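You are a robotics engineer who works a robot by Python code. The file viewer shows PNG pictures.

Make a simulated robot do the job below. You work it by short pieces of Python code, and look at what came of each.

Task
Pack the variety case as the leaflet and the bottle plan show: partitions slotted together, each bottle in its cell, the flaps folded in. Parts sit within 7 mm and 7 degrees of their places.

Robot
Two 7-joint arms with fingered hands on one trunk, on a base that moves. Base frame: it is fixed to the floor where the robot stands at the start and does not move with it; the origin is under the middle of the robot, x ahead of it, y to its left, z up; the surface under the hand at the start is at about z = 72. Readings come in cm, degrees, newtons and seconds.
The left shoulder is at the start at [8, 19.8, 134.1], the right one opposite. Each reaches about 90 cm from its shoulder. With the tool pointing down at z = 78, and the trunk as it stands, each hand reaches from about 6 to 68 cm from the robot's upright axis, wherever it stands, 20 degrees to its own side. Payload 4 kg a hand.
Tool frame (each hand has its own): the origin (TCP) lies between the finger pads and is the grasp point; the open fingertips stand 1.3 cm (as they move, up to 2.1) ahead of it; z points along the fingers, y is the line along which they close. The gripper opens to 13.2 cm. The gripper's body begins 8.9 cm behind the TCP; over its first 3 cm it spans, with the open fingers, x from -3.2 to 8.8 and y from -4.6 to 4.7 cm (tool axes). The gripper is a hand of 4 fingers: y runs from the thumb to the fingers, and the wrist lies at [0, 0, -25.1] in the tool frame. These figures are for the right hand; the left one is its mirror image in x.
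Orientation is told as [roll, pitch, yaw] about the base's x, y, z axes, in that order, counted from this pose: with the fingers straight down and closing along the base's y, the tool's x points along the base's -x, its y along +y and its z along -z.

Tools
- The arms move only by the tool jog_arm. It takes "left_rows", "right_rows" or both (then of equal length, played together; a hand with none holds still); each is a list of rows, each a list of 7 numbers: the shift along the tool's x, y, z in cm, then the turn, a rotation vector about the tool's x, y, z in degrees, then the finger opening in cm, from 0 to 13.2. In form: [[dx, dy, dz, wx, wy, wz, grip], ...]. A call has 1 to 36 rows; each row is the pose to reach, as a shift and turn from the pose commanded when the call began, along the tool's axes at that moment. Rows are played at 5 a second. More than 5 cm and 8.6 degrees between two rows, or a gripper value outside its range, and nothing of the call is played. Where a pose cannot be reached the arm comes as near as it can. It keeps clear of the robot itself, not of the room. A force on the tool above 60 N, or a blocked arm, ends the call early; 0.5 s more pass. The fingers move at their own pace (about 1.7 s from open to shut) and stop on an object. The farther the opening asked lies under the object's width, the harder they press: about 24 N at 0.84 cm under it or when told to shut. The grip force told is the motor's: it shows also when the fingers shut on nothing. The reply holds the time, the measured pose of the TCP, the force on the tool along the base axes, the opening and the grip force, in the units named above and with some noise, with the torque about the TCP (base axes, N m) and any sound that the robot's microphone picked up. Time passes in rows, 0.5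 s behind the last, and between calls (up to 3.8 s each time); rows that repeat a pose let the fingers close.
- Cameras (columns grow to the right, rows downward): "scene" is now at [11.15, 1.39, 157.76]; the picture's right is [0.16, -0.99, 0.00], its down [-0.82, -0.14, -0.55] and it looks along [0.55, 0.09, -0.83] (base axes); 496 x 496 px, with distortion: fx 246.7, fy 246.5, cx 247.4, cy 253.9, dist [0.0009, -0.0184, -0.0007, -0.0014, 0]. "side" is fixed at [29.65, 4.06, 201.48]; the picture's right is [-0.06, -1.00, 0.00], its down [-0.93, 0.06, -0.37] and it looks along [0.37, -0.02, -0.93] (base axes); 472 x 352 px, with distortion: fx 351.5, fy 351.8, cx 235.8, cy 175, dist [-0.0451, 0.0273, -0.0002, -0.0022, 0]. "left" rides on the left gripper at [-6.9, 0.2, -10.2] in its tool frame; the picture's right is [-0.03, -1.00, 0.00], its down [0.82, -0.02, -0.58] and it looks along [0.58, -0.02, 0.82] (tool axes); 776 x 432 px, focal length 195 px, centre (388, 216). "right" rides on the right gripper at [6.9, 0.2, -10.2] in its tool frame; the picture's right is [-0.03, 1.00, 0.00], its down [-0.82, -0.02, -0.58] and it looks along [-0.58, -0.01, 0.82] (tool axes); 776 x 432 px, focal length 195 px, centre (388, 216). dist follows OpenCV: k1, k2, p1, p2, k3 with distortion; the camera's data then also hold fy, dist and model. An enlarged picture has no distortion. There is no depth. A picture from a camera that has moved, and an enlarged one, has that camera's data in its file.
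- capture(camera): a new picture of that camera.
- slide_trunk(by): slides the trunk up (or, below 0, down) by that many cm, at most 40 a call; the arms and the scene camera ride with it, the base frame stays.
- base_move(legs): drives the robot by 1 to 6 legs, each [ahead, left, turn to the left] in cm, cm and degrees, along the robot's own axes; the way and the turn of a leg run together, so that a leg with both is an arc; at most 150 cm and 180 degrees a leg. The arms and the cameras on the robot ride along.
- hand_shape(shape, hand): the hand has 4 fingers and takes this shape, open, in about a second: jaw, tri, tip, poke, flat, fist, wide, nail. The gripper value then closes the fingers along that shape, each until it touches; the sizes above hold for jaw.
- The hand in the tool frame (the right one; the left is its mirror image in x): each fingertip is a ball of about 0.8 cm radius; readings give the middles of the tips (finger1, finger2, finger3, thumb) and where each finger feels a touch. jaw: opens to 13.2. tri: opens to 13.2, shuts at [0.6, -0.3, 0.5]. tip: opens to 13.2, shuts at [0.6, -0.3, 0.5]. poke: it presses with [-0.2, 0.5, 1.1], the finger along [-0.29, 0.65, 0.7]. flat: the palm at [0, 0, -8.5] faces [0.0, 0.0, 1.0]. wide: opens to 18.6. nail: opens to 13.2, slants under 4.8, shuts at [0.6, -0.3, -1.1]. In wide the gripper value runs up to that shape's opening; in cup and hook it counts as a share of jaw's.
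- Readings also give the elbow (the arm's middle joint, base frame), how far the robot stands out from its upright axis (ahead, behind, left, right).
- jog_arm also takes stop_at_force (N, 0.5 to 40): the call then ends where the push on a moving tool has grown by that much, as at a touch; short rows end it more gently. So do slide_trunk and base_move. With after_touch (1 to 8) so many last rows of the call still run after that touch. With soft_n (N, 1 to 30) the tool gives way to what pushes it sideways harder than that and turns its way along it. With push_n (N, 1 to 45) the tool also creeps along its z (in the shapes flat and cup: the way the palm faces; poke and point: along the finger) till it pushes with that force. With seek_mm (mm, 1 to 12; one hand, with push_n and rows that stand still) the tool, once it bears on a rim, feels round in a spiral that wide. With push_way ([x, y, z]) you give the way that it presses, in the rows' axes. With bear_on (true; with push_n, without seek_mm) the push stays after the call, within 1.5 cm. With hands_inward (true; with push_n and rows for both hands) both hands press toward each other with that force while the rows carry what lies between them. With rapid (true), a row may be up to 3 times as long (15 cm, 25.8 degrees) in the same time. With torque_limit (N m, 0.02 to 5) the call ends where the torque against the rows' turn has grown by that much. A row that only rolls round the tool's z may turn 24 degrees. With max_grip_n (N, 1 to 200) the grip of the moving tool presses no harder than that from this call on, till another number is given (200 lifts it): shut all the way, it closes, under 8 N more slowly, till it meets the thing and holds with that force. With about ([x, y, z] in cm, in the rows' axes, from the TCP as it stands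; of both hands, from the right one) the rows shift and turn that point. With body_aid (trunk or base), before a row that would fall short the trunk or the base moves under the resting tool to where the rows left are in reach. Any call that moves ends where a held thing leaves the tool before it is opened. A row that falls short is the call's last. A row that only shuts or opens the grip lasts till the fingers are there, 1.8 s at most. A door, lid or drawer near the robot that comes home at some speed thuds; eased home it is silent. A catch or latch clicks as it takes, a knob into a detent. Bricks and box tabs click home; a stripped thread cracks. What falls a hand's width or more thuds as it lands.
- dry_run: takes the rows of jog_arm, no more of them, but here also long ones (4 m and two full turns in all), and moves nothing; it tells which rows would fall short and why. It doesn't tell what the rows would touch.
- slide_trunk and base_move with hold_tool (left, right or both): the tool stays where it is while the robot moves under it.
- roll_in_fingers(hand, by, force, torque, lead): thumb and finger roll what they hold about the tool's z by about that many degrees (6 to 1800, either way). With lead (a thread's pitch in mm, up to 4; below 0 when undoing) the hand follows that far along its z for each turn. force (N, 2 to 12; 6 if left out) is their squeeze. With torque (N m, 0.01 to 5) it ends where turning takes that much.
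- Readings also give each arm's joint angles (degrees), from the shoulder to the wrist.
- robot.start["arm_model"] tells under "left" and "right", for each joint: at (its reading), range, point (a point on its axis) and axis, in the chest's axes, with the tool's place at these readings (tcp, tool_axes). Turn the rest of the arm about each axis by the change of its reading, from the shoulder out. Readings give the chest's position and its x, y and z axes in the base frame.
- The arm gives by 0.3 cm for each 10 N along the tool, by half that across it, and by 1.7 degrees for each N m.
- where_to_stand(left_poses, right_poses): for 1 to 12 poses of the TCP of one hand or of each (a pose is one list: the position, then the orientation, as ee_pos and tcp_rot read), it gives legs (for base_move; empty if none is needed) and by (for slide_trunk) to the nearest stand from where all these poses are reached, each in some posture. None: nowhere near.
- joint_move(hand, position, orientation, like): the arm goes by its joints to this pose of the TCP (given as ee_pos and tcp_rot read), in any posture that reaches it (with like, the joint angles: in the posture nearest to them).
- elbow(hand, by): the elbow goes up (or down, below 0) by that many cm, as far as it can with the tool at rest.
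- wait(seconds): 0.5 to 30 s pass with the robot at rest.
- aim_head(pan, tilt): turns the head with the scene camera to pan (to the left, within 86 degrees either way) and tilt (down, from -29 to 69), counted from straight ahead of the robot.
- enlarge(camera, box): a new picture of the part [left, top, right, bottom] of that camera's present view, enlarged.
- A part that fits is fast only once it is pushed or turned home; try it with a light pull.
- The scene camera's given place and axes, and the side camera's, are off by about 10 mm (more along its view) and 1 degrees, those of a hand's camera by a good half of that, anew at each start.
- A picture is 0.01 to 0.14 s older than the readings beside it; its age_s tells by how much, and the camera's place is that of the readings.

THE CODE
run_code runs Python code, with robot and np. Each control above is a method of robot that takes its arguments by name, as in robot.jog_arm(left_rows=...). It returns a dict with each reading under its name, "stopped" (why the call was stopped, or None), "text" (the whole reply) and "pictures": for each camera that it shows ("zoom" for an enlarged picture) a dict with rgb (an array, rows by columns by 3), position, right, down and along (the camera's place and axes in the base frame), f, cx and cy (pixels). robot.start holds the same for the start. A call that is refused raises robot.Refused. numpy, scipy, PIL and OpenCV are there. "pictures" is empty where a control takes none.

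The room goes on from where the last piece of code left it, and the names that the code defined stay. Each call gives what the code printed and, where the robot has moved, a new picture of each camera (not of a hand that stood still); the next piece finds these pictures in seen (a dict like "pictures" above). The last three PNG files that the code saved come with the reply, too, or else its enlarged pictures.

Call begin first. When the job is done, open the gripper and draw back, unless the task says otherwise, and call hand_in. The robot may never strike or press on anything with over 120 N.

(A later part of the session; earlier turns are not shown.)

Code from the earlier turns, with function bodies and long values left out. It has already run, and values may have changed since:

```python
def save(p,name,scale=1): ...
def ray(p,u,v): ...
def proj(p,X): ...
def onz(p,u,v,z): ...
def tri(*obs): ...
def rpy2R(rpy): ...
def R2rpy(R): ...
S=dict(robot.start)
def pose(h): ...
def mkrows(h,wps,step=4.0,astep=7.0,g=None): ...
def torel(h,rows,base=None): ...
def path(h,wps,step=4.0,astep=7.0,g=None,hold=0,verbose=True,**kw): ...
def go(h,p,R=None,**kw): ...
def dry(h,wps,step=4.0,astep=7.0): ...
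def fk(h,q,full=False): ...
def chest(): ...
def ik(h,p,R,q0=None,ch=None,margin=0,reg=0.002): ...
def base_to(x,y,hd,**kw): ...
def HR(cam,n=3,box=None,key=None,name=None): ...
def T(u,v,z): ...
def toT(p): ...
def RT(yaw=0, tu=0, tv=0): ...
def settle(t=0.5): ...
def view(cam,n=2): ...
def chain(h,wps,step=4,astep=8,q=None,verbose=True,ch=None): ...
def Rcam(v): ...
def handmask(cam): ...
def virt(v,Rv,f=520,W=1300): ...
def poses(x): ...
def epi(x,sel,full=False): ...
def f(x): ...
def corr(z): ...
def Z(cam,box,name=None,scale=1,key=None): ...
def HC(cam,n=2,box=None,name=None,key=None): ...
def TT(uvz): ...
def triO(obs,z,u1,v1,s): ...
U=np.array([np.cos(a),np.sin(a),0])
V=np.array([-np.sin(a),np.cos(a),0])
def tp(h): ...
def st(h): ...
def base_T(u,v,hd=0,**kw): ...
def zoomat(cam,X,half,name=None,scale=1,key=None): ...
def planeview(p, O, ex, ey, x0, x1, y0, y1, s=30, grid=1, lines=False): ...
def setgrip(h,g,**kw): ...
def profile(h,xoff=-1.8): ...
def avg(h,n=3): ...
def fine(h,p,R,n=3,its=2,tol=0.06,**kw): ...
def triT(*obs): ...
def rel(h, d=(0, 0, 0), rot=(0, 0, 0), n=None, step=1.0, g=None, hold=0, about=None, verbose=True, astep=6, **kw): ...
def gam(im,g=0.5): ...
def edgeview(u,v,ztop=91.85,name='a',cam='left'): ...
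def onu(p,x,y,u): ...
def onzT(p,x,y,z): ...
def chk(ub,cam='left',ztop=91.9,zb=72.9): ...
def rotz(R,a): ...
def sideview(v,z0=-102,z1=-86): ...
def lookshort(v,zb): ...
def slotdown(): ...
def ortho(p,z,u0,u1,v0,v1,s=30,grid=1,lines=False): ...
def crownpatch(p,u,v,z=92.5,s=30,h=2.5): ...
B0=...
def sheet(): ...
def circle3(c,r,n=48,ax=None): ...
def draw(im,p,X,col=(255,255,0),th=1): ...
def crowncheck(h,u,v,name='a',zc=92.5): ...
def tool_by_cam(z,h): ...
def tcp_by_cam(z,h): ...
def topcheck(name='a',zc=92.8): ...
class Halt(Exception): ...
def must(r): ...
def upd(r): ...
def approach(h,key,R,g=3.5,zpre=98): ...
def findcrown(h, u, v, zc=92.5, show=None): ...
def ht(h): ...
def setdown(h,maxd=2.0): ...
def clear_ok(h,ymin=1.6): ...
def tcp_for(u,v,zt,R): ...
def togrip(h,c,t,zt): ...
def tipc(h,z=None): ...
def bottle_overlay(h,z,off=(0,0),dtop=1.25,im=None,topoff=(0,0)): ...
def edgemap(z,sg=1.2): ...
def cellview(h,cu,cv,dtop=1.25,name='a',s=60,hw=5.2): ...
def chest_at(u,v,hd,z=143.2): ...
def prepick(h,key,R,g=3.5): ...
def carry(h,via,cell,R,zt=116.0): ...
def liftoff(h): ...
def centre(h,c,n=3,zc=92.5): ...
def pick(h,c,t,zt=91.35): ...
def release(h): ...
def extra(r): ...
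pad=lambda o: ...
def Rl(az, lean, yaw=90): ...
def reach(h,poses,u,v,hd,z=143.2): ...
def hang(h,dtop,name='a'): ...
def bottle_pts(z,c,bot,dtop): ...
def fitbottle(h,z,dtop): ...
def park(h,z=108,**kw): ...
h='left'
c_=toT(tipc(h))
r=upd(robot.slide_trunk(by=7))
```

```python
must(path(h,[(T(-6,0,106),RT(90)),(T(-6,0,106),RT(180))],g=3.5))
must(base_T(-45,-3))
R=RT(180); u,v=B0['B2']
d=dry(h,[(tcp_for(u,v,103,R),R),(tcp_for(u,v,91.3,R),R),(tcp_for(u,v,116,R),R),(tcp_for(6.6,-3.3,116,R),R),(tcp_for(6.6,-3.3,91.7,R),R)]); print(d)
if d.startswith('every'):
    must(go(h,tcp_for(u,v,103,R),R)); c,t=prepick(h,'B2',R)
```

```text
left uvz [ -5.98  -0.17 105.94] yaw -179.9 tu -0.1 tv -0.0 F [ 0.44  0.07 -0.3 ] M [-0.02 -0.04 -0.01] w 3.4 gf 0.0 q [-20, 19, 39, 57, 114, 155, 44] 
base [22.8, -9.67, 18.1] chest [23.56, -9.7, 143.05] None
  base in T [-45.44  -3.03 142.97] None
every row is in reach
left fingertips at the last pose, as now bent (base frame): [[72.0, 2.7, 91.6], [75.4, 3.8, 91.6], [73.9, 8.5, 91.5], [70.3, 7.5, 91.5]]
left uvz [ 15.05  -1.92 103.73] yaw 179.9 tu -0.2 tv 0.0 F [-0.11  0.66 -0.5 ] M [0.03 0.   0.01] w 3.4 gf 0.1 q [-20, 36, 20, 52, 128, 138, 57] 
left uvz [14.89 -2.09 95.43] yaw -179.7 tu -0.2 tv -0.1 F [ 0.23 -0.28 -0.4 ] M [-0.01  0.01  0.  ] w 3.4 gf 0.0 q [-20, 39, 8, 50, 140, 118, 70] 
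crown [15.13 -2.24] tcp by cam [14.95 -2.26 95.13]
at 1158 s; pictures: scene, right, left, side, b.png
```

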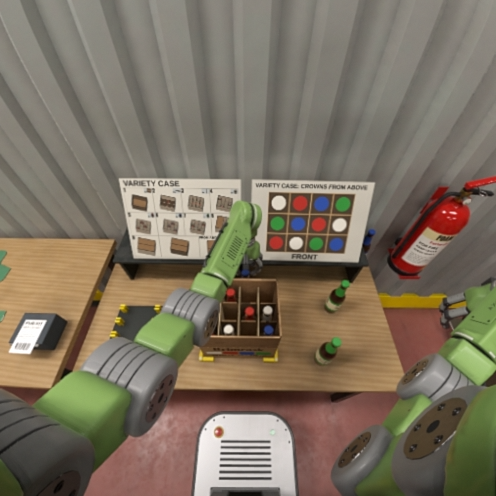

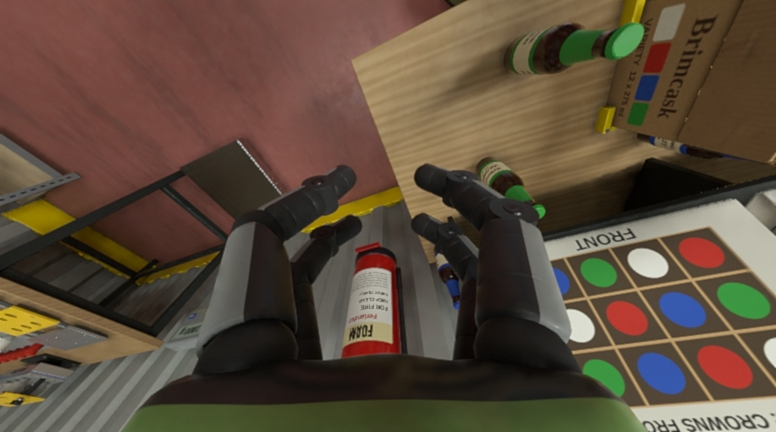

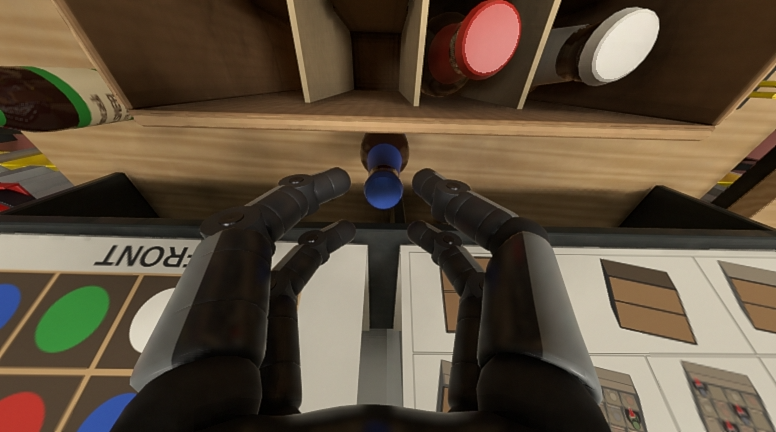

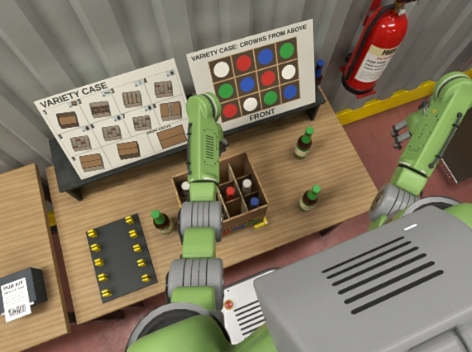

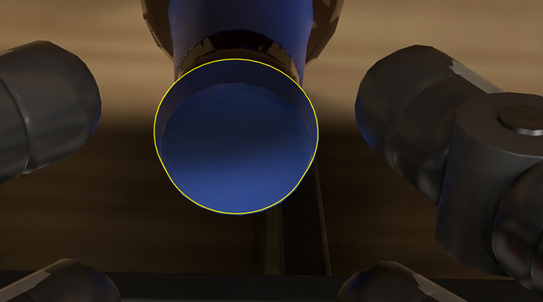

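```python
dtop=pick(h,c,t); print('dtop',dtop); dtop=1.15
carry(h,[],(6.6,-3.35),R)
b=cellview(h,6.6,-3.35,dtop)
z=Z(h,[270,40,500,175],key='w'); save(gam(ortho('w',95.85,4,12,-13,3,45,1),0.7),'b.png')
```

```text
left uvz [15.4  -2.11 91.92] yaw -179.7 tu -0.3 tv -0.1 F [0.33 0.73 0.2 ] M [-0.01 -0.02  0.04] w 3.4 gf 0.0 q [-20, 43, 2, 44, 146, 108, 75] 
crown [15.11 -2.16] tcp by cam [15.23 -2.26 91.79]
  off [-0.12  0.1 ]
crown [15.21 -2.18] tcp by cam [15.24 -2.18 91.83]
  off [-0.03  0.  ]
   tips [[-1.81, 0.6, 0.37], [1.81, 0.57, 0.38], [1.82, -0.42, 0.38], [-1.91, -0.41, 0.32]] touch None F [-0.26, 0.37, -0.03] w 0.0 gf 16.5
   tips [[-1.81, 0.6, 0.37], [1.81, 0.57, 0.38], [1.82, -0.42, 0.38], [-1.91, -0.41, 0.32]] touch None F [-0.1, 0.14, -4.54] w 0.0 gf 24.0
dtop 1.17999619229019
left uvz [  6.81  -3.41 116.69] yaw 179.8 tu 0.2 tv -0.2 F [-0.16 -0.16 -5.2 ] M [-0.04  0.01 -0.03] w 0.0 gf 24.1 q [-25, 11, 86, 19, 115, 154, 50] 
tips [  6.82  -3.41 116.1 ] FOOT [ 6.74 -3.39 97.25] F [0.19, 0.03, -4.44]
at 1179 s; pictures: scene, left, side, c.png, a.png, b.png
```

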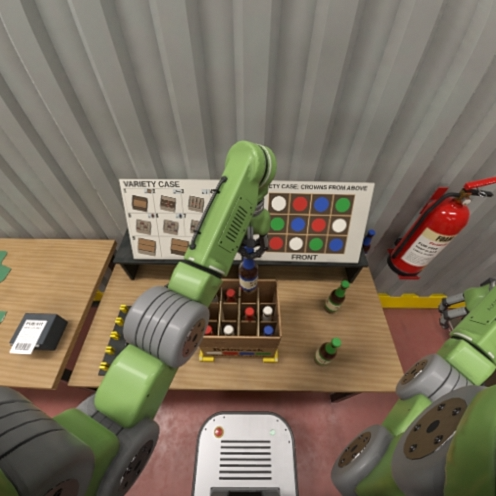

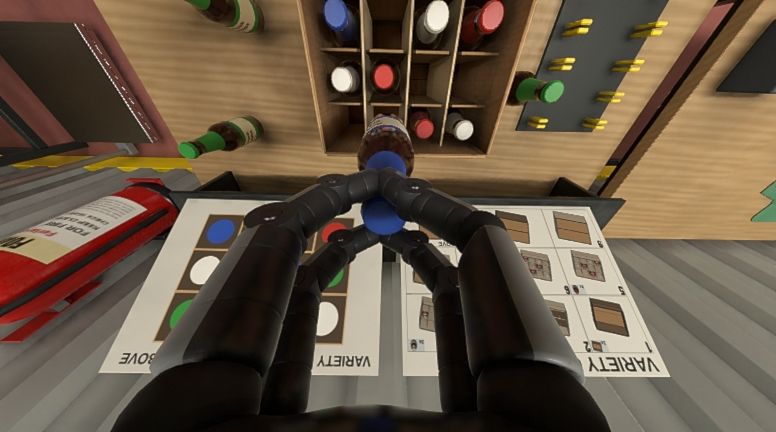

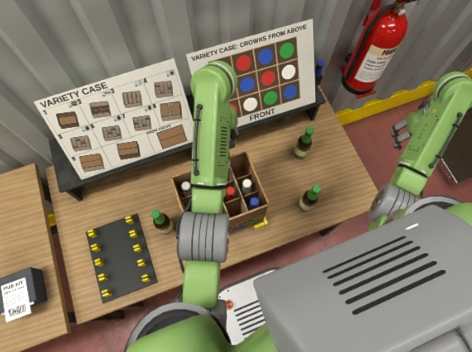

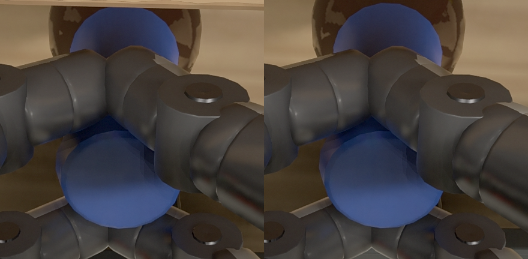

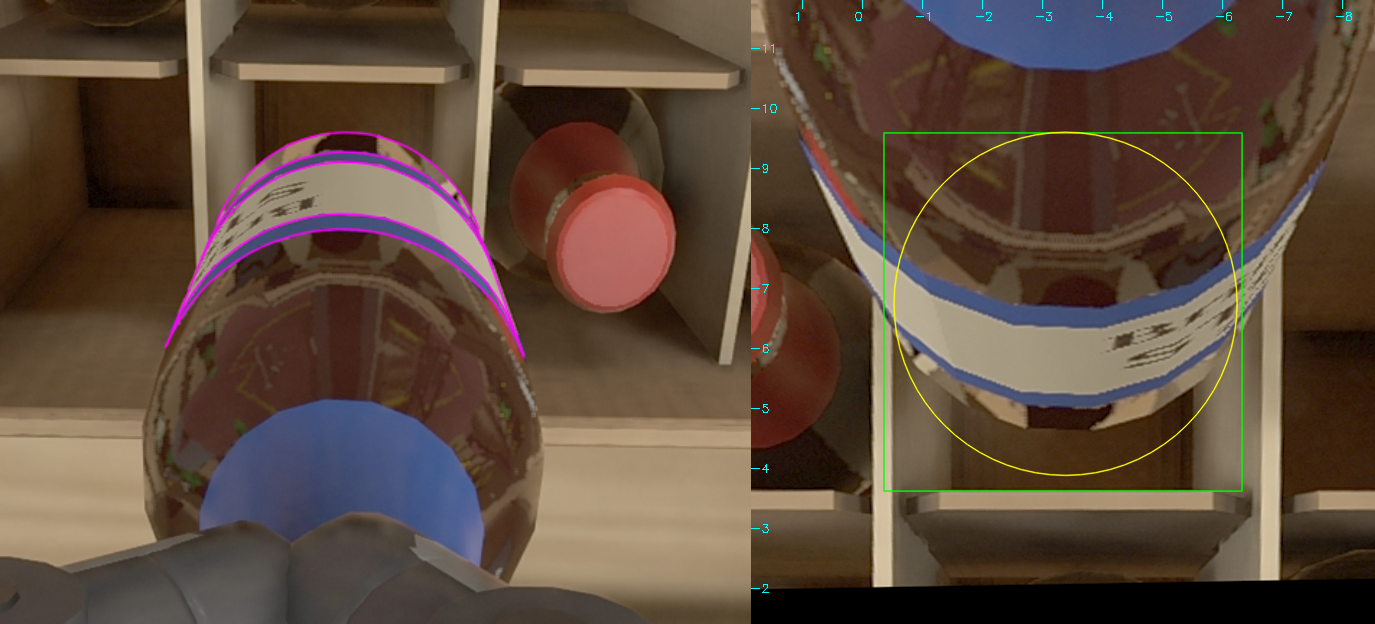

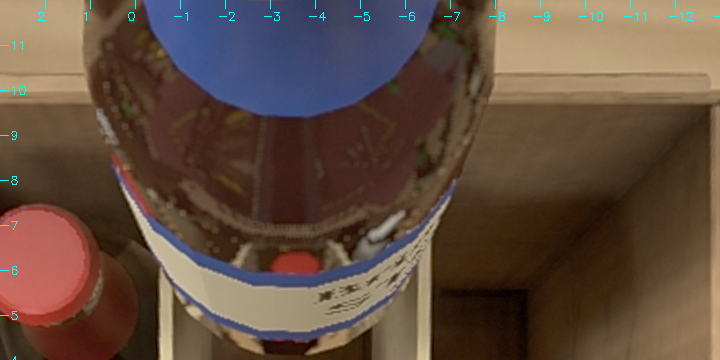

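```python
must(rel(h,(-0.08,-0.17,0),hold=2,verbose=False)); settle()
must(rel(h,(0,0,-7),step=0.35,stop_at_force=2,verbose=False)); settle(); print(S[h+'_mean force'])
c_=toT(tipc(h))
must(rel(h,(-0.08,0,92.9-c_[2]),step=0.7,stop_at_force=2.5)); settle()
setdown(h)
release(h)
z=Z(h,[288,60,488,221],'a')
```

```text
[0.18, 0.53, -4.56]
left uvz [ 6.38 -3.12 93.27] yaw 179.8 tu 0.2 tv -0.2 F [-0.1   0.35 -4.6 ] M [-0.01 -0.02  0.  ] w 0.0 gf 23.9 q [-25, 7, 46, 43, 141, 117, 75] 
   >> left joints allow a turn about the tool's z of: [250.0, -100.0] | stopped in row 11 (left hand): the force on the tool changed by as much as was asked; the commanded pose now lies on the row's line, as far along as the tool got
left uvz [ 6.54 -3.42 92.49] yaw 179.8 tu 0.3 tv -0.2 F [-0.32  0.31  1.6 ] M [-0.02  0.01 -0.01] w 0.0 gf 23.8 q [-25, 8, 44, 43, 142, 115, 76] 
   tips [[-1.81, 0.6, 0.37], [1.81, 0.57, 0.38], [1.85, -0.28, 0.38], [-1.91, -0.41, 0.32]] touch None F [0.24, -0.03, 0.56] w 0.0 gf 23.8
   tips [[-1.8, 1.41, 0.49], [1.74, 1.4, 0.48], [1.73, -1.46, 0.51], [-1.9, -1.38, 0.6]] touch [None, None, [1.34, -1.6, 0.46], [-1.27, -1.39, 0.45]] F [1.61, -2.63, 2.64] w 1.22 gf 0.0
Traceback (most recent call last):
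  File "code145", line 6, in <module>
    release(h)
    ~~~~~~~^^^
  File "code114", line 22, in release
    if np.hypot(*S[h+'_mean force'][:2])>2.2: raise Halt('neck pinched')
                                              ^^^^^^^^^^^^^^^^^^^^^^^^^^
Halt: neck pinched
at 1202 s; pictures: scene, right, left, side
```

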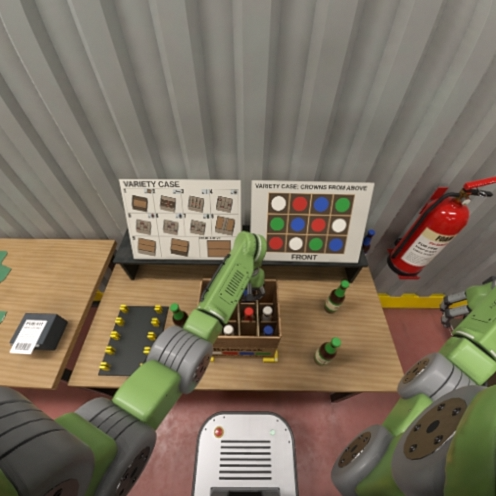

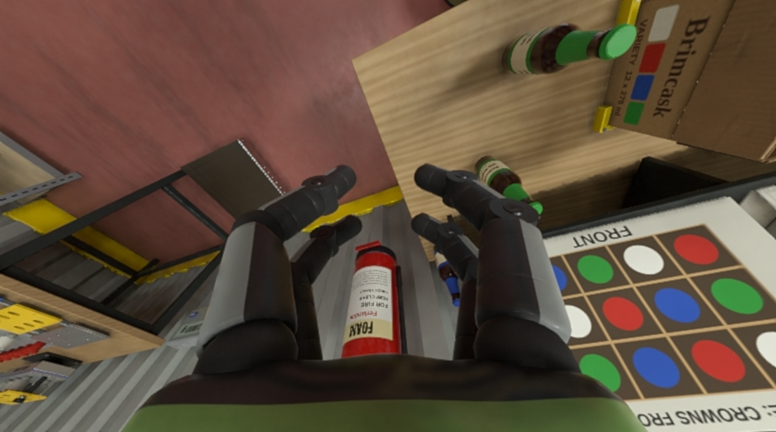

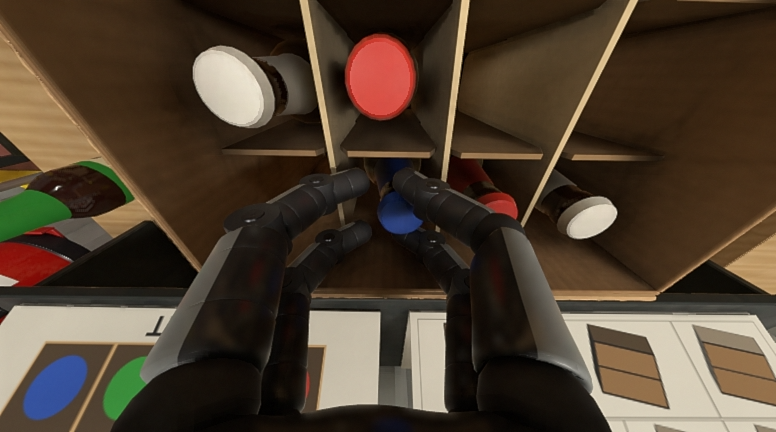

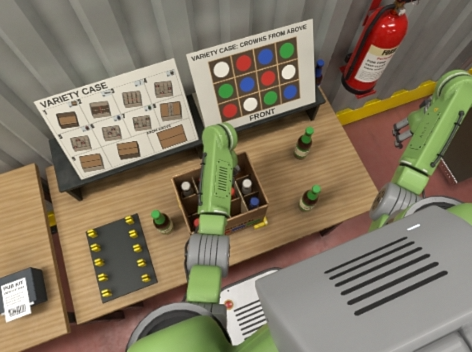

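```python
def unpinch(h):
    p0=toT(pose(h)[0]); Ry=pose(h)[1][:,1]; F=np.array(S[h+'_mean force']); d=-np.sign(F@Ry)*Ry; d=np.array([d@U,d@V,0]); print('dir',d.round(2))
    setgrip(h,2.2); settle(0.7); ht(h); moved=0; peak=0
    for i in range(8):
        F=np.array(S[h+'_mean force']); f=-(F@U*d[0]+F@V*d[1]); peak=max(peak,f); print(i,'pull %.1f Fz %.1f'%(f,F[2]),S[h+'_fingertips'][2][1],S[h+'_fingertips'][0][1])
        if f<1.2 or f<peak-2.0: break
        if f>8.5: raise Halt('too hard')
        rel(h,d*0.13+np.array([0,0,-0.03]),hold=3,verbose=False); moved+=1
    if moved: rel(h,-d*0.13*moved+np.array([0,0,0.03*moved]),step=0.25,hold=3,verbose=False)
    ht(h)
unpinch(h)
z=Z(h,[318,140,458,253],'a')
```

```text
dir [0. 1. 0.]
   tips [[-1.81, 1.76, 0.46], [1.81, 1.73, 0.57], [1.75, -1.7, 0.5], [-1.88, -1.7, 0.52]] touch [None, None, [1.31, -1.84, 0.4], [-1.3, -1.82, 0.45]] F [0.5, -1.12, -4.68] w 2.08 gf 0.8
0 pull 1.2 Fz -4.7 -1.7 1.76
1 pull 2.5 Fz -0.1 -1.59 1.76
2 pull 3.9 Fz -0.1 -1.49 1.76
3 pull 4.9 Fz 1.3 -1.49 1.76
4 pull 5.8 Fz -0.1 -1.38 1.76
5 pull 5.9 Fz 1.1 -1.29 1.76
6 pull 6.1 Fz 1.0 -1.29 1.76
7 pull 6.7 Fz 0.8 -1.23 1.76
   tips [[-1.86, 1.9, 0.54], [1.77, 1.94, 0.49], [1.79, -1.83, 0.52], [-1.78, -1.89, 0.42]] touch None F [0.19, 0.45, -0.12] w 2.28 gf 0.0
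at 1215 s; pictures: scene, left, side, a.png
```

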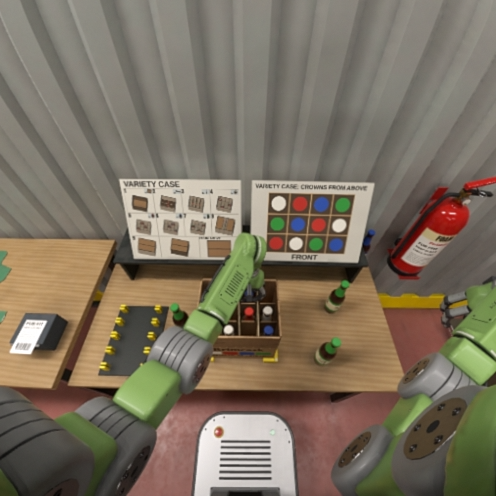

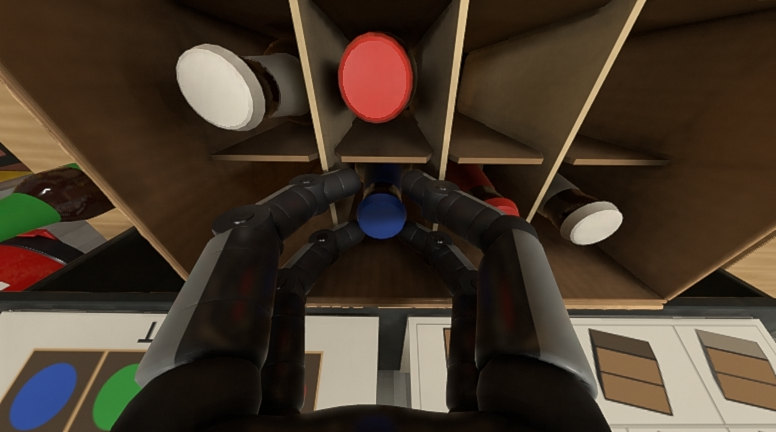

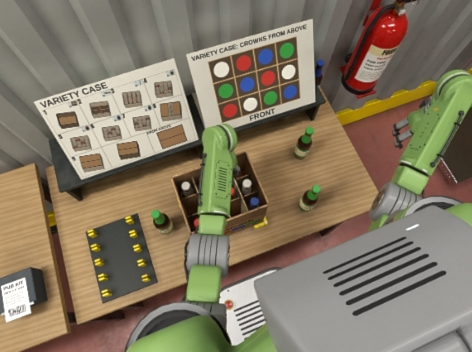

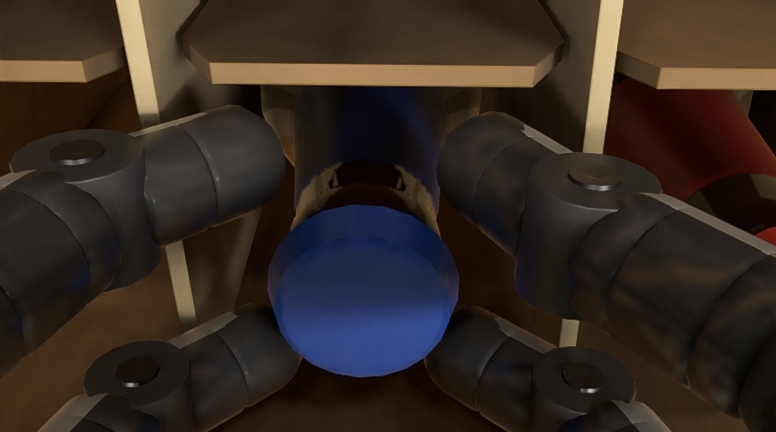

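```python
must(rel(h,(0,0,0.3),hold=2,stop_at_force=2.5,verbose=False))
setgrip(h,2.7); settle(0.7); ht(h)
liftoff(h)
must(rel(h,(0,0,6),step=2,verbose=False))
z=Z(h,[270,20,500,175],'b')
b,sg,Rp=park('left')
must(path('left',[(T(-2,20,108),RT(185)),(T(b[0]+36,b[1]+54,108),Rp)],g=3.5))
topcheck()
```

```text
tips [[-1.83, 2.06, 0.47], [1.79, 2.18, 0.47], [1.82, -2.23, 0.52], [-1.78, -2.17, 0.49]] touch None F [-0.13, 0.01, -0.14] w 2.72 gf 0.0
left uvz [  6.44  -3.3  100.5 ] yaw -179.9 tu 0.1 tv -0.1 F [-0.29  0.41 -0.5 ] M [-0.01 -0.03  0.04] w 2.72 gf 0.0 q [-25, 5, 56, 43, 132, 131, 67] 
left uvz [ -9.3   51.54 107.92] yaw -160.4 tu -0.2 tv -0.2 F [ 0.38 -0.12 -0.7 ] M [-0.02  0.01 -0.01] w 3.5 gf 0.0 q [50, -7, 81, 37, 121, 146, 0]
at 1227 s; pictures: scene, left, side, b.png, a.png
```

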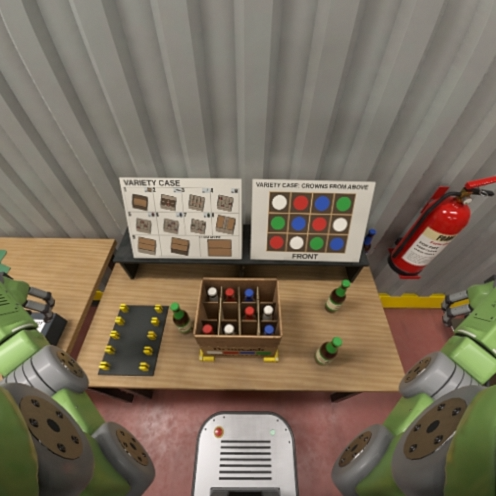

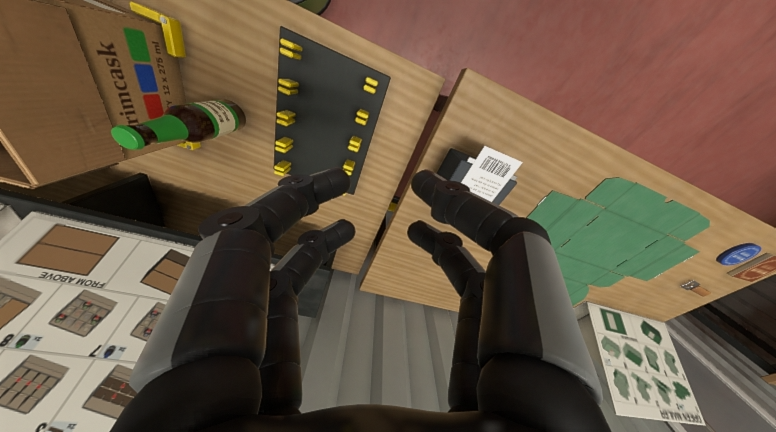

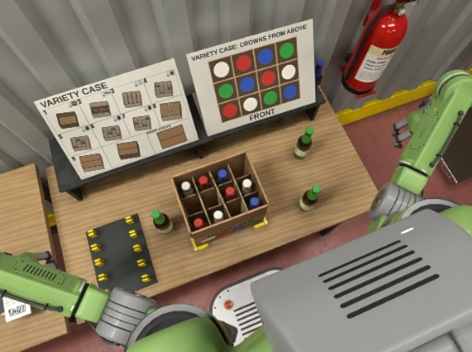

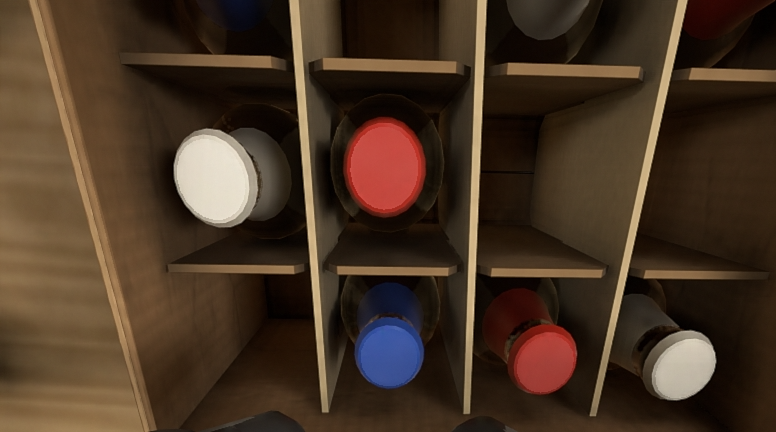

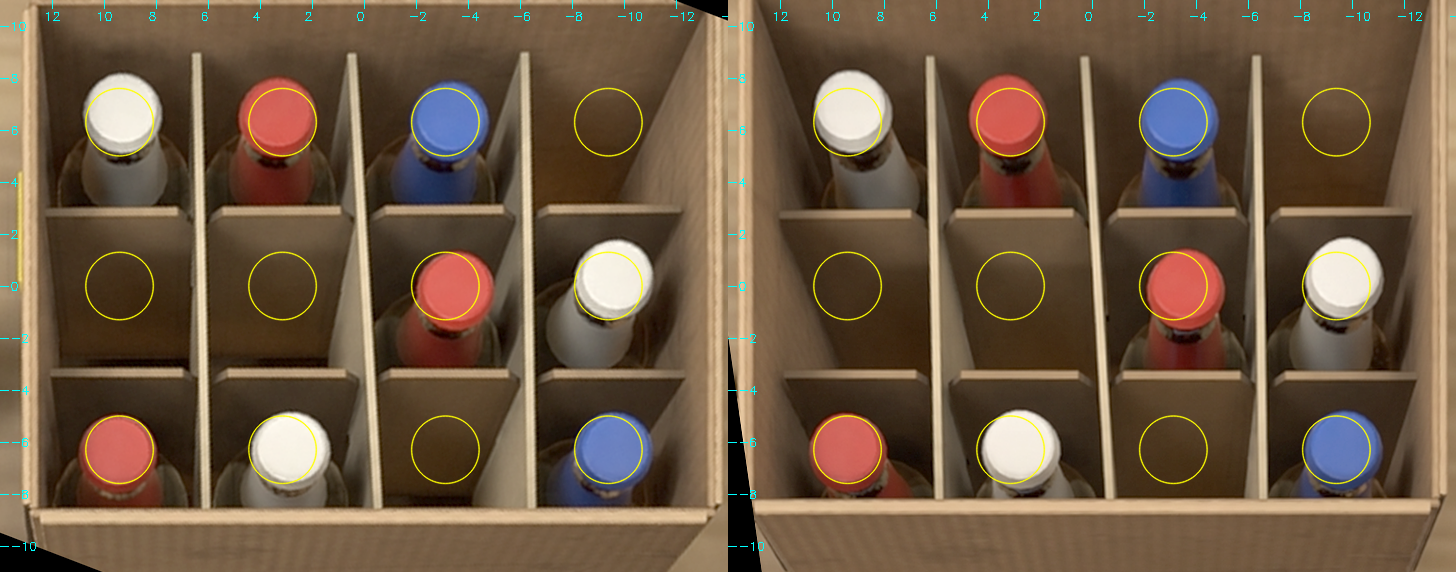

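```python
h='right'; b=toT(np.array(S['chest position']))
print([ (k,S[k]) for k in S if 'stand' in k])
R=Rl(0,22); u,v=B0['B3']
ps=[(tcp_for(u,v,99,R),R),(tcp_for(u,v,91.2,R),R),(tcp_for(u,v-1,95,Rl(0,15)),Rl(0,15)),(tcp_for(18,-55,96,Rl(0,15)),Rl(0,15)),(tcp_for(18,-55,116,Rl(0,15)),Rl(0,15))]
for st_ in [(-38,-25),(-36,-25),(-34,-25)]: print(st_,reach(h,ps,*st_,0))
must(path(h,[(T(b[0]+42,b[1]-40,106),RT(40)),(T(b[0]+46,b[1]-30,106),RT(90,5))],g=3.5))
must(base_T(-45,-24))
```

```text
[('stands out', [42.7, 27.5, 61.0, 61.0])]
(-38, -25) [(0.0, [9, 39, 19, 36, 159, 86, -35]), (2.0, [9, 53, -12, 42, 162, 72, -29]), (0.3, [10, 67, -12, 23, 162, 74, -31]), (0.0, [14, 10, 14, 87, 143, 120, -54]), (0.0, [14, 1, 68, 61, 117, 155, -78])]
(-36, -25) [(0.0, [10, 30, 29, 37, 158, 89, -36]), (0.2, [10, 47, -10, 51, 162, 77, -32]), (0.0, [10, 54, -10, 44, 157, 88, -36]), (0.0, [14, 10, 7, 96, 141, 123, -56]), (0.0, [14, -4, 72, 64, 114, 159, -82])]
(-34, -25) [(0.0, [10, 23, 34, 42, 156, 92, -38]), (0.0, [10, 29, 18, 40, 162, 78, -33]), (0.0, [10, 37, 19, 34, 156, 90, -37]), (0.0, [15, -11, 43, 76, 146, 115, -53]), (0.0, [15, -16, 87, 56, 124, 148, -73])]
right uvz [  0.57 -33.07 105.51] yaw 90.3 tu 5.0 tv 0.0 F [-0.1   0.35 -0.3 ] M [0.01 0.02 0.02] w 3.33 gf 0.1 q [17, -30, 89, 54, 129, 139, -69] 
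base [30.16, -29.22, 17.8] chest [30.05, -28.66, 142.01] None
  base in T [-44.67 -23.88 142.11] None
at 1234 s; pictures: scene, right, left, side
```

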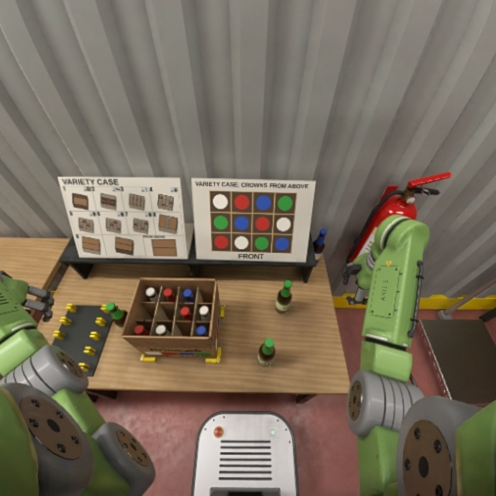

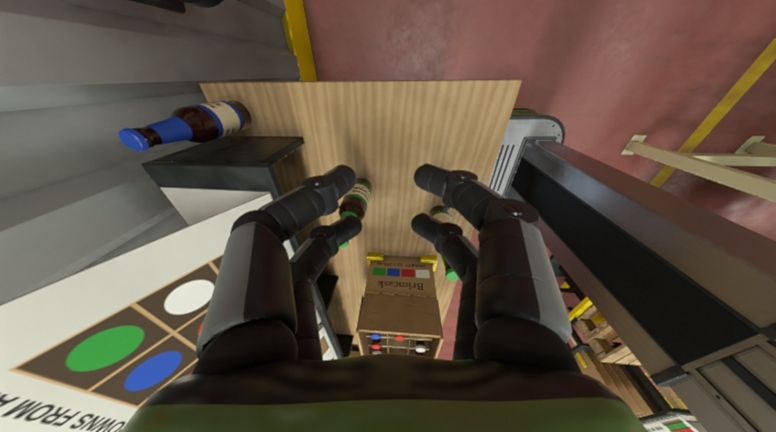

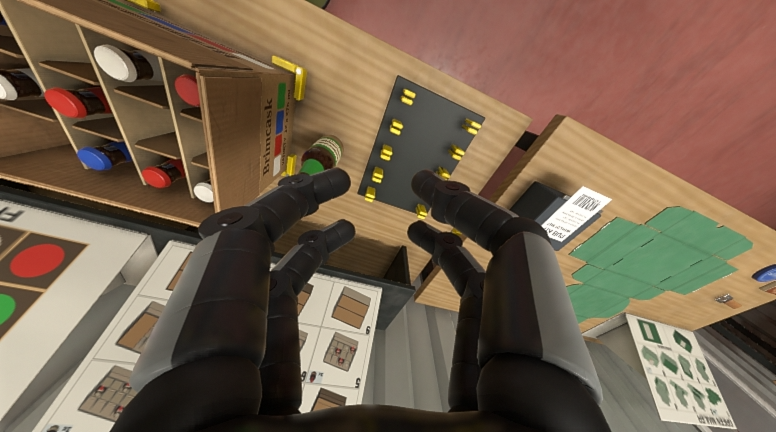

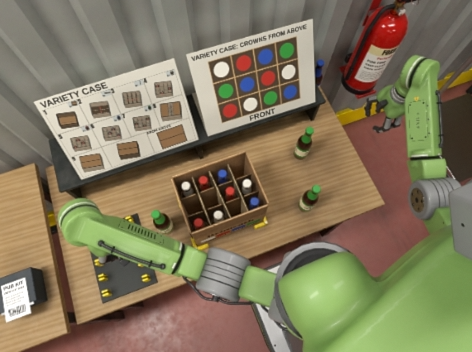

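```python
z=HC('right') if False else Z('right',[466,100,776,432],key='col')
b=toT(np.array(S['chest position'])); im=gam(z['rgb'],0.6).copy()
print(z['rgb'].shape, toT(z['position']))
def ray(z,x,y):
    d=z['along']+(x-z['cx'])/z['f']*z['right']+(y-z['cy'])/z['f']*z['down']; return np.array([d@U,d@V,d[2]])
for du,col in ((0,(255,0,0)),(5,(0,255,0)),(10,(0,128,255))):
    for dv in (-6,6):
        draw(im,z,np.array([T(b[0]+du,b[1]+dv,zz) for zz in np.linspace(25,100,20)]),col)
save(im,'a.png')
```

```text
(432, 776, 3) [  0.68 -61.08 116.02]
at 1234 s; pictures: a.png
```

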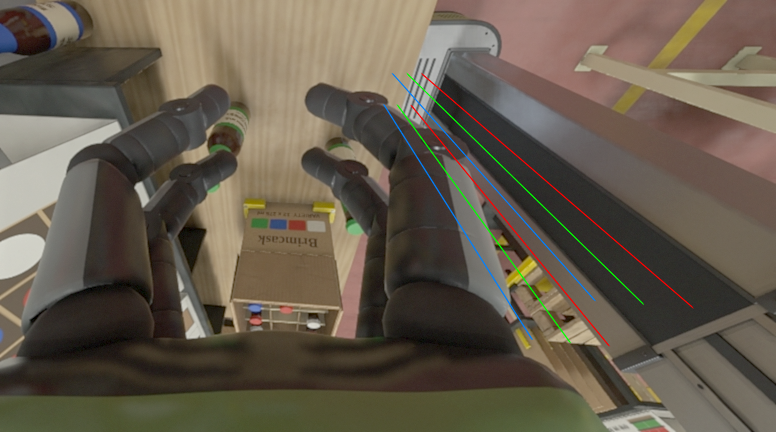

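```python
must(base_T(-34,-24))
R=Rl(0,22); u,v=B0['B3']
wps=[(tcp_for(24,-55,101,R),R)]
d=dry(h,wps+[(tcp_for(u,v,99,R),R),(tcp_for(u,v,91.2,R),R)]); print(d)
must(path(h,wps,hold=3,stop_at_force=4)); settle()
c,t=findcrown(h,u,v,show='b')
z=Z(h,[100,0,500,260],'a')
```

```text
base [40.3, -26.09, 17.9] chest [40.73, -26.15, 142.04] None
  base in T [-34.03 -23.82 142.11] None
every row is in reach
right fingertips at the last pose, as now bent (base frame): [[114.5, -36.5, 90.1], [113.4, -33.0, 90.2], [117.9, -31.6, 92.1], [119.1, -35.2, 92.0]]
right uvz [ 23.83 -55.38 101.41] yaw 90.2 tu 22.1 tv -0.0 F [-0.5  -0.58 -0.7 ] M [0.   0.01 0.  ] w 3.33 gf 0.1 q [17, -12, 63, 58, 152, 107, -50] 
crown [ 35.88 -54.39] tcp by cam [ 23.81 -55.37 101.47]
at 1243 s; pictures: scene, right, left, side, b.png, a.png
```

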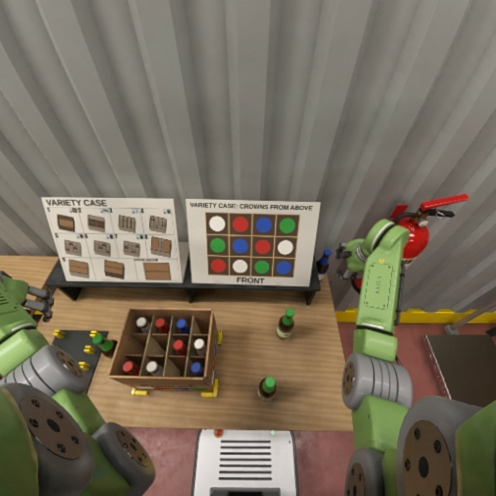

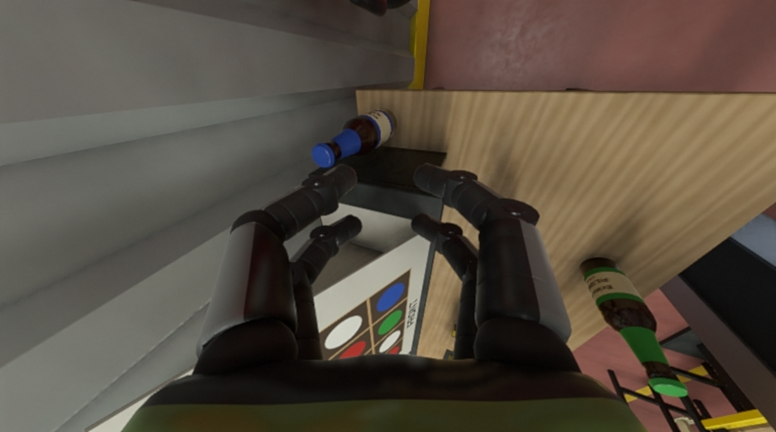

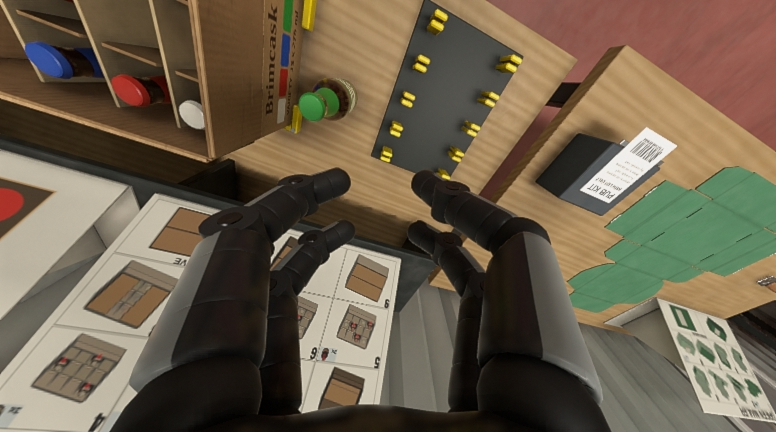

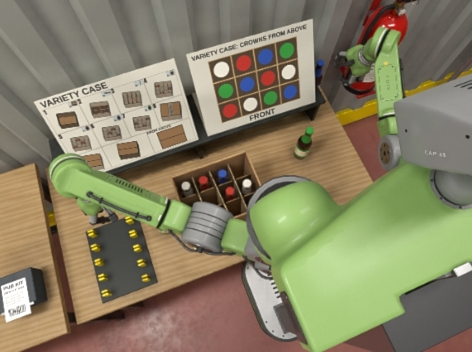

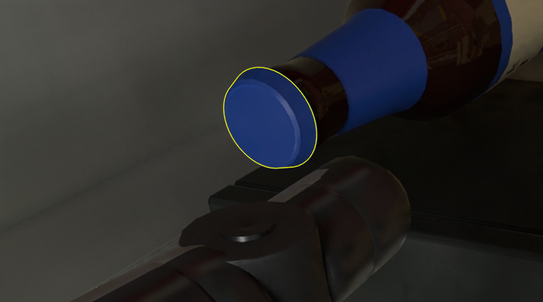

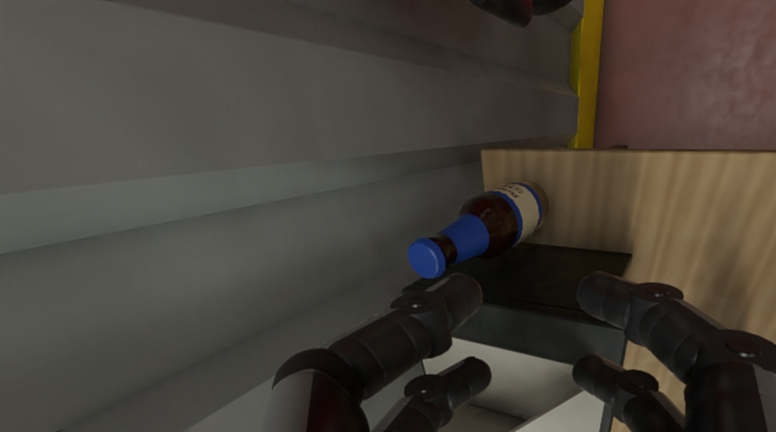

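```python
B0['B3']=(35.88,-54.35); u,v=B0['B3']
must(go(h,tcp_for(u,v,98.5,R),R,step=1.0,stop_at_force=3,hold=2))
must(go(h,tcp_for(u,v,94.8,R),R,step=0.8,stop_at_force=3,hold=3)); settle()
c,t=findcrown(h,u,v,show='b')
z=zoomat('scene',T(u,v,100),45,'a')
```

```text
right uvz [ 35.65 -54.09  98.87] yaw 89.7 tu 21.8 tv -0.2 F [ 0.67  1.15 -1.3 ] M [-0.06 -0.02  0.01] w 3.33 gf 0.1 q [12, 20, 41, 37, 157, 92, -38] 
right uvz [ 35.81 -54.13  95.3 ] yaw 90.0 tu 22.2 tv 0.4 F [ 0.16 -0.16  0.2 ] M [ 0.01 -0.03  0.01] w 3.33 gf 0.0 q [12, 22, 35, 36, 160, 85, -37] 
crown [ 36.02 -54.29] tcp by cam [ 35.9  -54.28  95.34]
at 1251 s; pictures: scene, right, side, b.png, a.png
```

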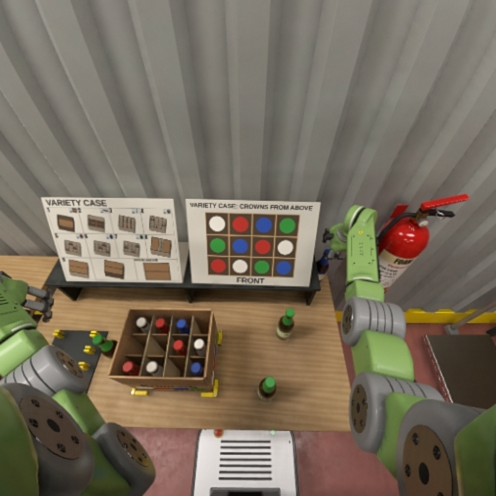

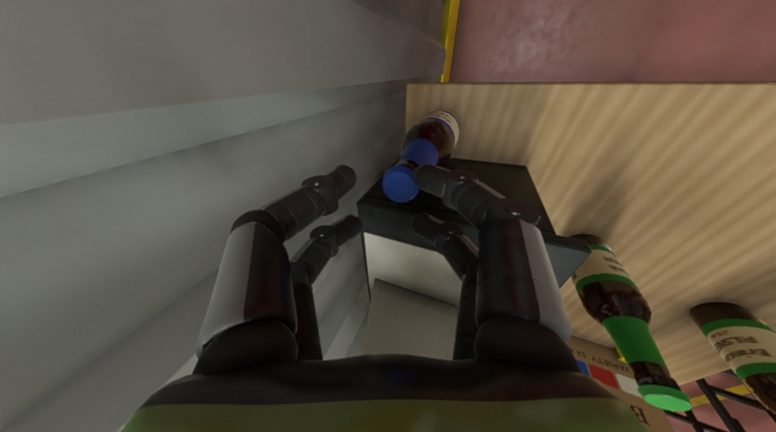

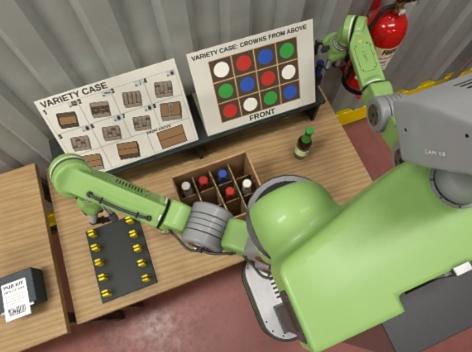

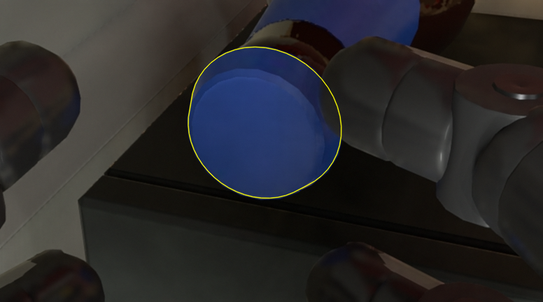

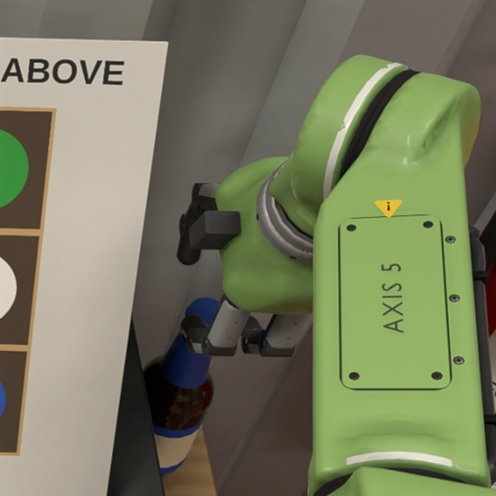

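```python
dtop=pick(h,c,t,zt=91.2); print('dtop',dtop); dtop=1.25
must(rel(h,(-1.5,-0.8,1.5),step=0.5,verbose=False))
must(rel(h,(-3,0,0),(0,7,0),about=tipc(h),astep=2,hold=2,stop_at_force=4)); settle(1.0)
must(rel(h,(-15,0,1),step=1.2,hold=2,stop_at_force=4)); settle(1.0)
print(hang(h,dtop))
```

```text
right uvz [ 35.74 -54.37  91.75] yaw 90.1 tu 22.1 tv 0.4 F [0.12 0.38 0.1 ] M [-0.05  0.01 -0.02] w 3.33 gf 0.0 q [12, 25, 29, 34, 163, 78, -35] 
crown [ 36.04 -54.21] tcp by cam [ 35.91 -54.23  91.73]
  off [-0.06  0.02]
   tips [[1.85, 0.52, 0.35], [-1.8, 0.48, 0.35], [-1.75, -0.58, 0.24], [1.93, -0.5, 0.37]] touch None F [-0.24, -0.14, -0.93] w 0.0 gf 23.8
   tips [[1.85, 0.52, 0.35], [-1.8, 0.48, 0.35], [-1.76, -0.45, 0.31], [1.88, -0.47, 0.4]] touch None F [0.12, -0.02, -4.68] w 0.0 gf 24.1
dtop 1.2242316001681388
right uvz [ 31.33 -55.    94.63] yaw 90.0 tu 14.9 tv 0.2 F [-0.2  -0.98 -5.  ] M [0.04 0.06 0.01] w 0.0 gf 24.0 q [14, 17, 41, 37, 155, 96, -42] 
right uvz [ 16.14 -55.    95.84] yaw 90.0 tu 15.0 tv 0.2 F [-0.89  0.17 -5.  ] M [ 0.03  0.03 -0.01] w 0.0 gf 24.0 q [19, -23, 62, 65, 150, 108, -52] 
tips [ 16.41 -54.95  95.22] FOOT [ 17.2  -54.71  76.47] F [0.01, 0.14, -4.67]
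[  0.79   0.24 -18.75]
at 1274 s; pictures: scene, right, side, b.png, c.png, a.png
```

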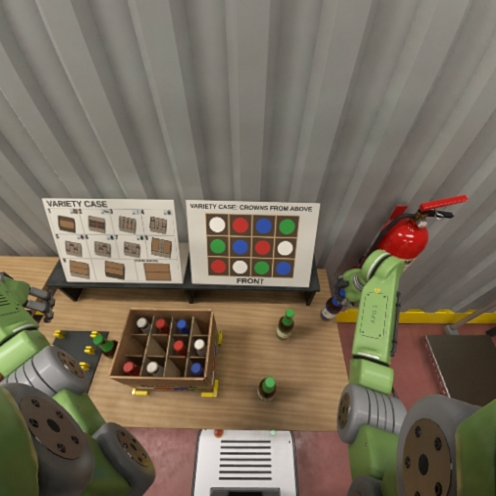

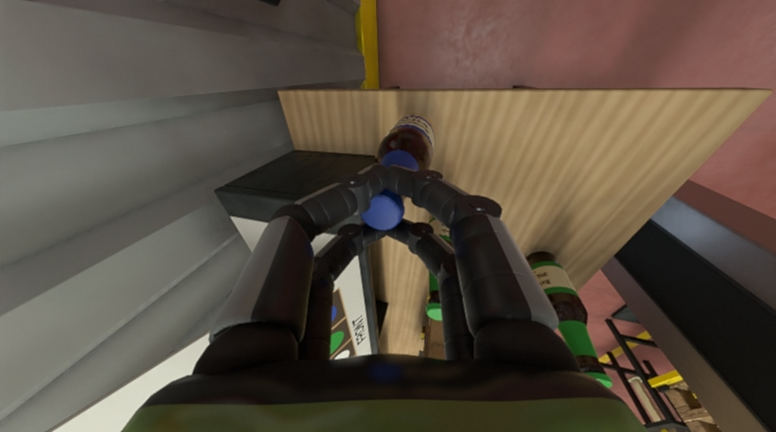

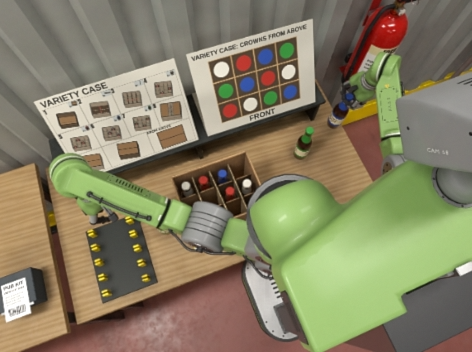

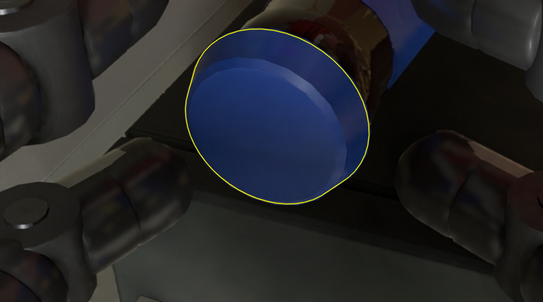

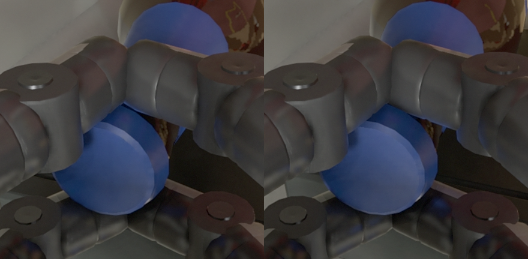

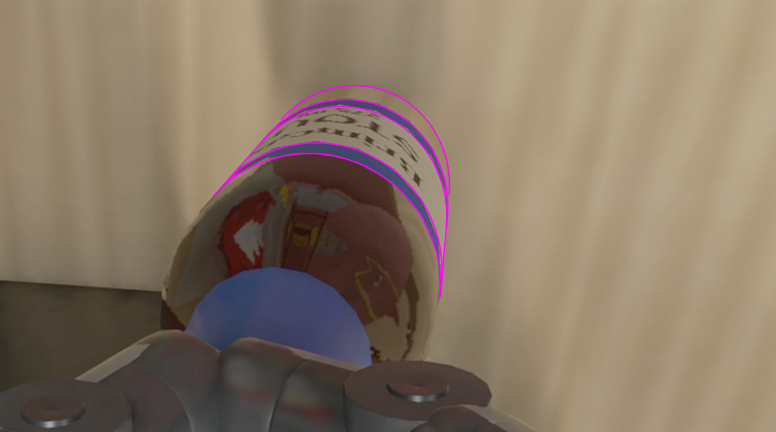

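```python
must(rel(h,(0,0,0),(0,2.4,0),about=tipc(h),astep=1.2,hold=1,verbose=False))
must(base_T(-50,-24)); r=upd(robot.slide_trunk(by=1.3)); settle(); ht(h)
R=pose(h)[1]; c0=toT(tipc(h)); print(c0); R=Rl(0,12.6)
wps=[(tcp_for(9,-53,98,R),R),(tcp_for(9,-53,116,R),R)]
d=dry(h,wps); print(d)
if not d.startswith('every'): raise Halt('reach')
must(path(h,wps,step=2,hold=2))
must(base_T(-50,-10)); ht(h)
carry(h,[(8,-20)],(0.1,3.1),R)
b=cellview(h,0.1,3.1,dtop)
```

```text
base [24.6, -31.38, 18.1] chest [24.99, -31.19, 142.63] None
  base in T [-49.87 -24.21 142.48] None
   tips [[1.85, 0.52, 0.35], [-1.84, 0.4, 0.48], [-1.76, -0.45, 0.31], [2.01, -0.43, 0.39]] touch None F [-0.08, -0.44, -4.97] w 0.0 gf 24.3
[  0.23 -55.15  95.58]
every row is in reach
right fingertips at the last pose, as now bent (base frame): [[90.1, -43.0, 116.1], [89.1, -39.5, 116.1], [89.9, -39.3, 116.4], [91.0, -42.9, 116.3]]
right uvz [  8.79 -52.82 116.55] yaw 89.8 tu 12.7 tv 0.1 F [ 0.33  0.73 -5.  ] M [ 0.01  0.01 -0.04] w 0.0 gf 24.2 q [12, 4, 80, 39, 127, 142, -66] 
base [21.09, -18.0, 17.9] chest [21.37, -17.39, 142.84] None
  base in T [-49.29 -10.17 142.75] None
   tips [[1.85, 0.52, 0.35], [-1.84, 0.4, 0.48], [-1.76, -0.45, 0.31], [2.01, -0.43, 0.39]] touch None F [0.08, 0.03, -4.66] w 0.0 gf 24.2
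right uvz [ -0.1    3.12 116.47] yaw 89.8 tu 12.7 tv 0.1 F [-0.51  0.37 -4.5 ] M [-0.02  0.03 -0.02] w 0.0 gf 23.7 q [-42, 13, 68, 42, 109, 150, -24] 
tips [  0.08   3.07 116.04] FOOT [ 0.54  3.27 97.29] F [-0.18, 0.08, -4.54]
at 1293 s; pictures: scene, right, left, side, a.png
```

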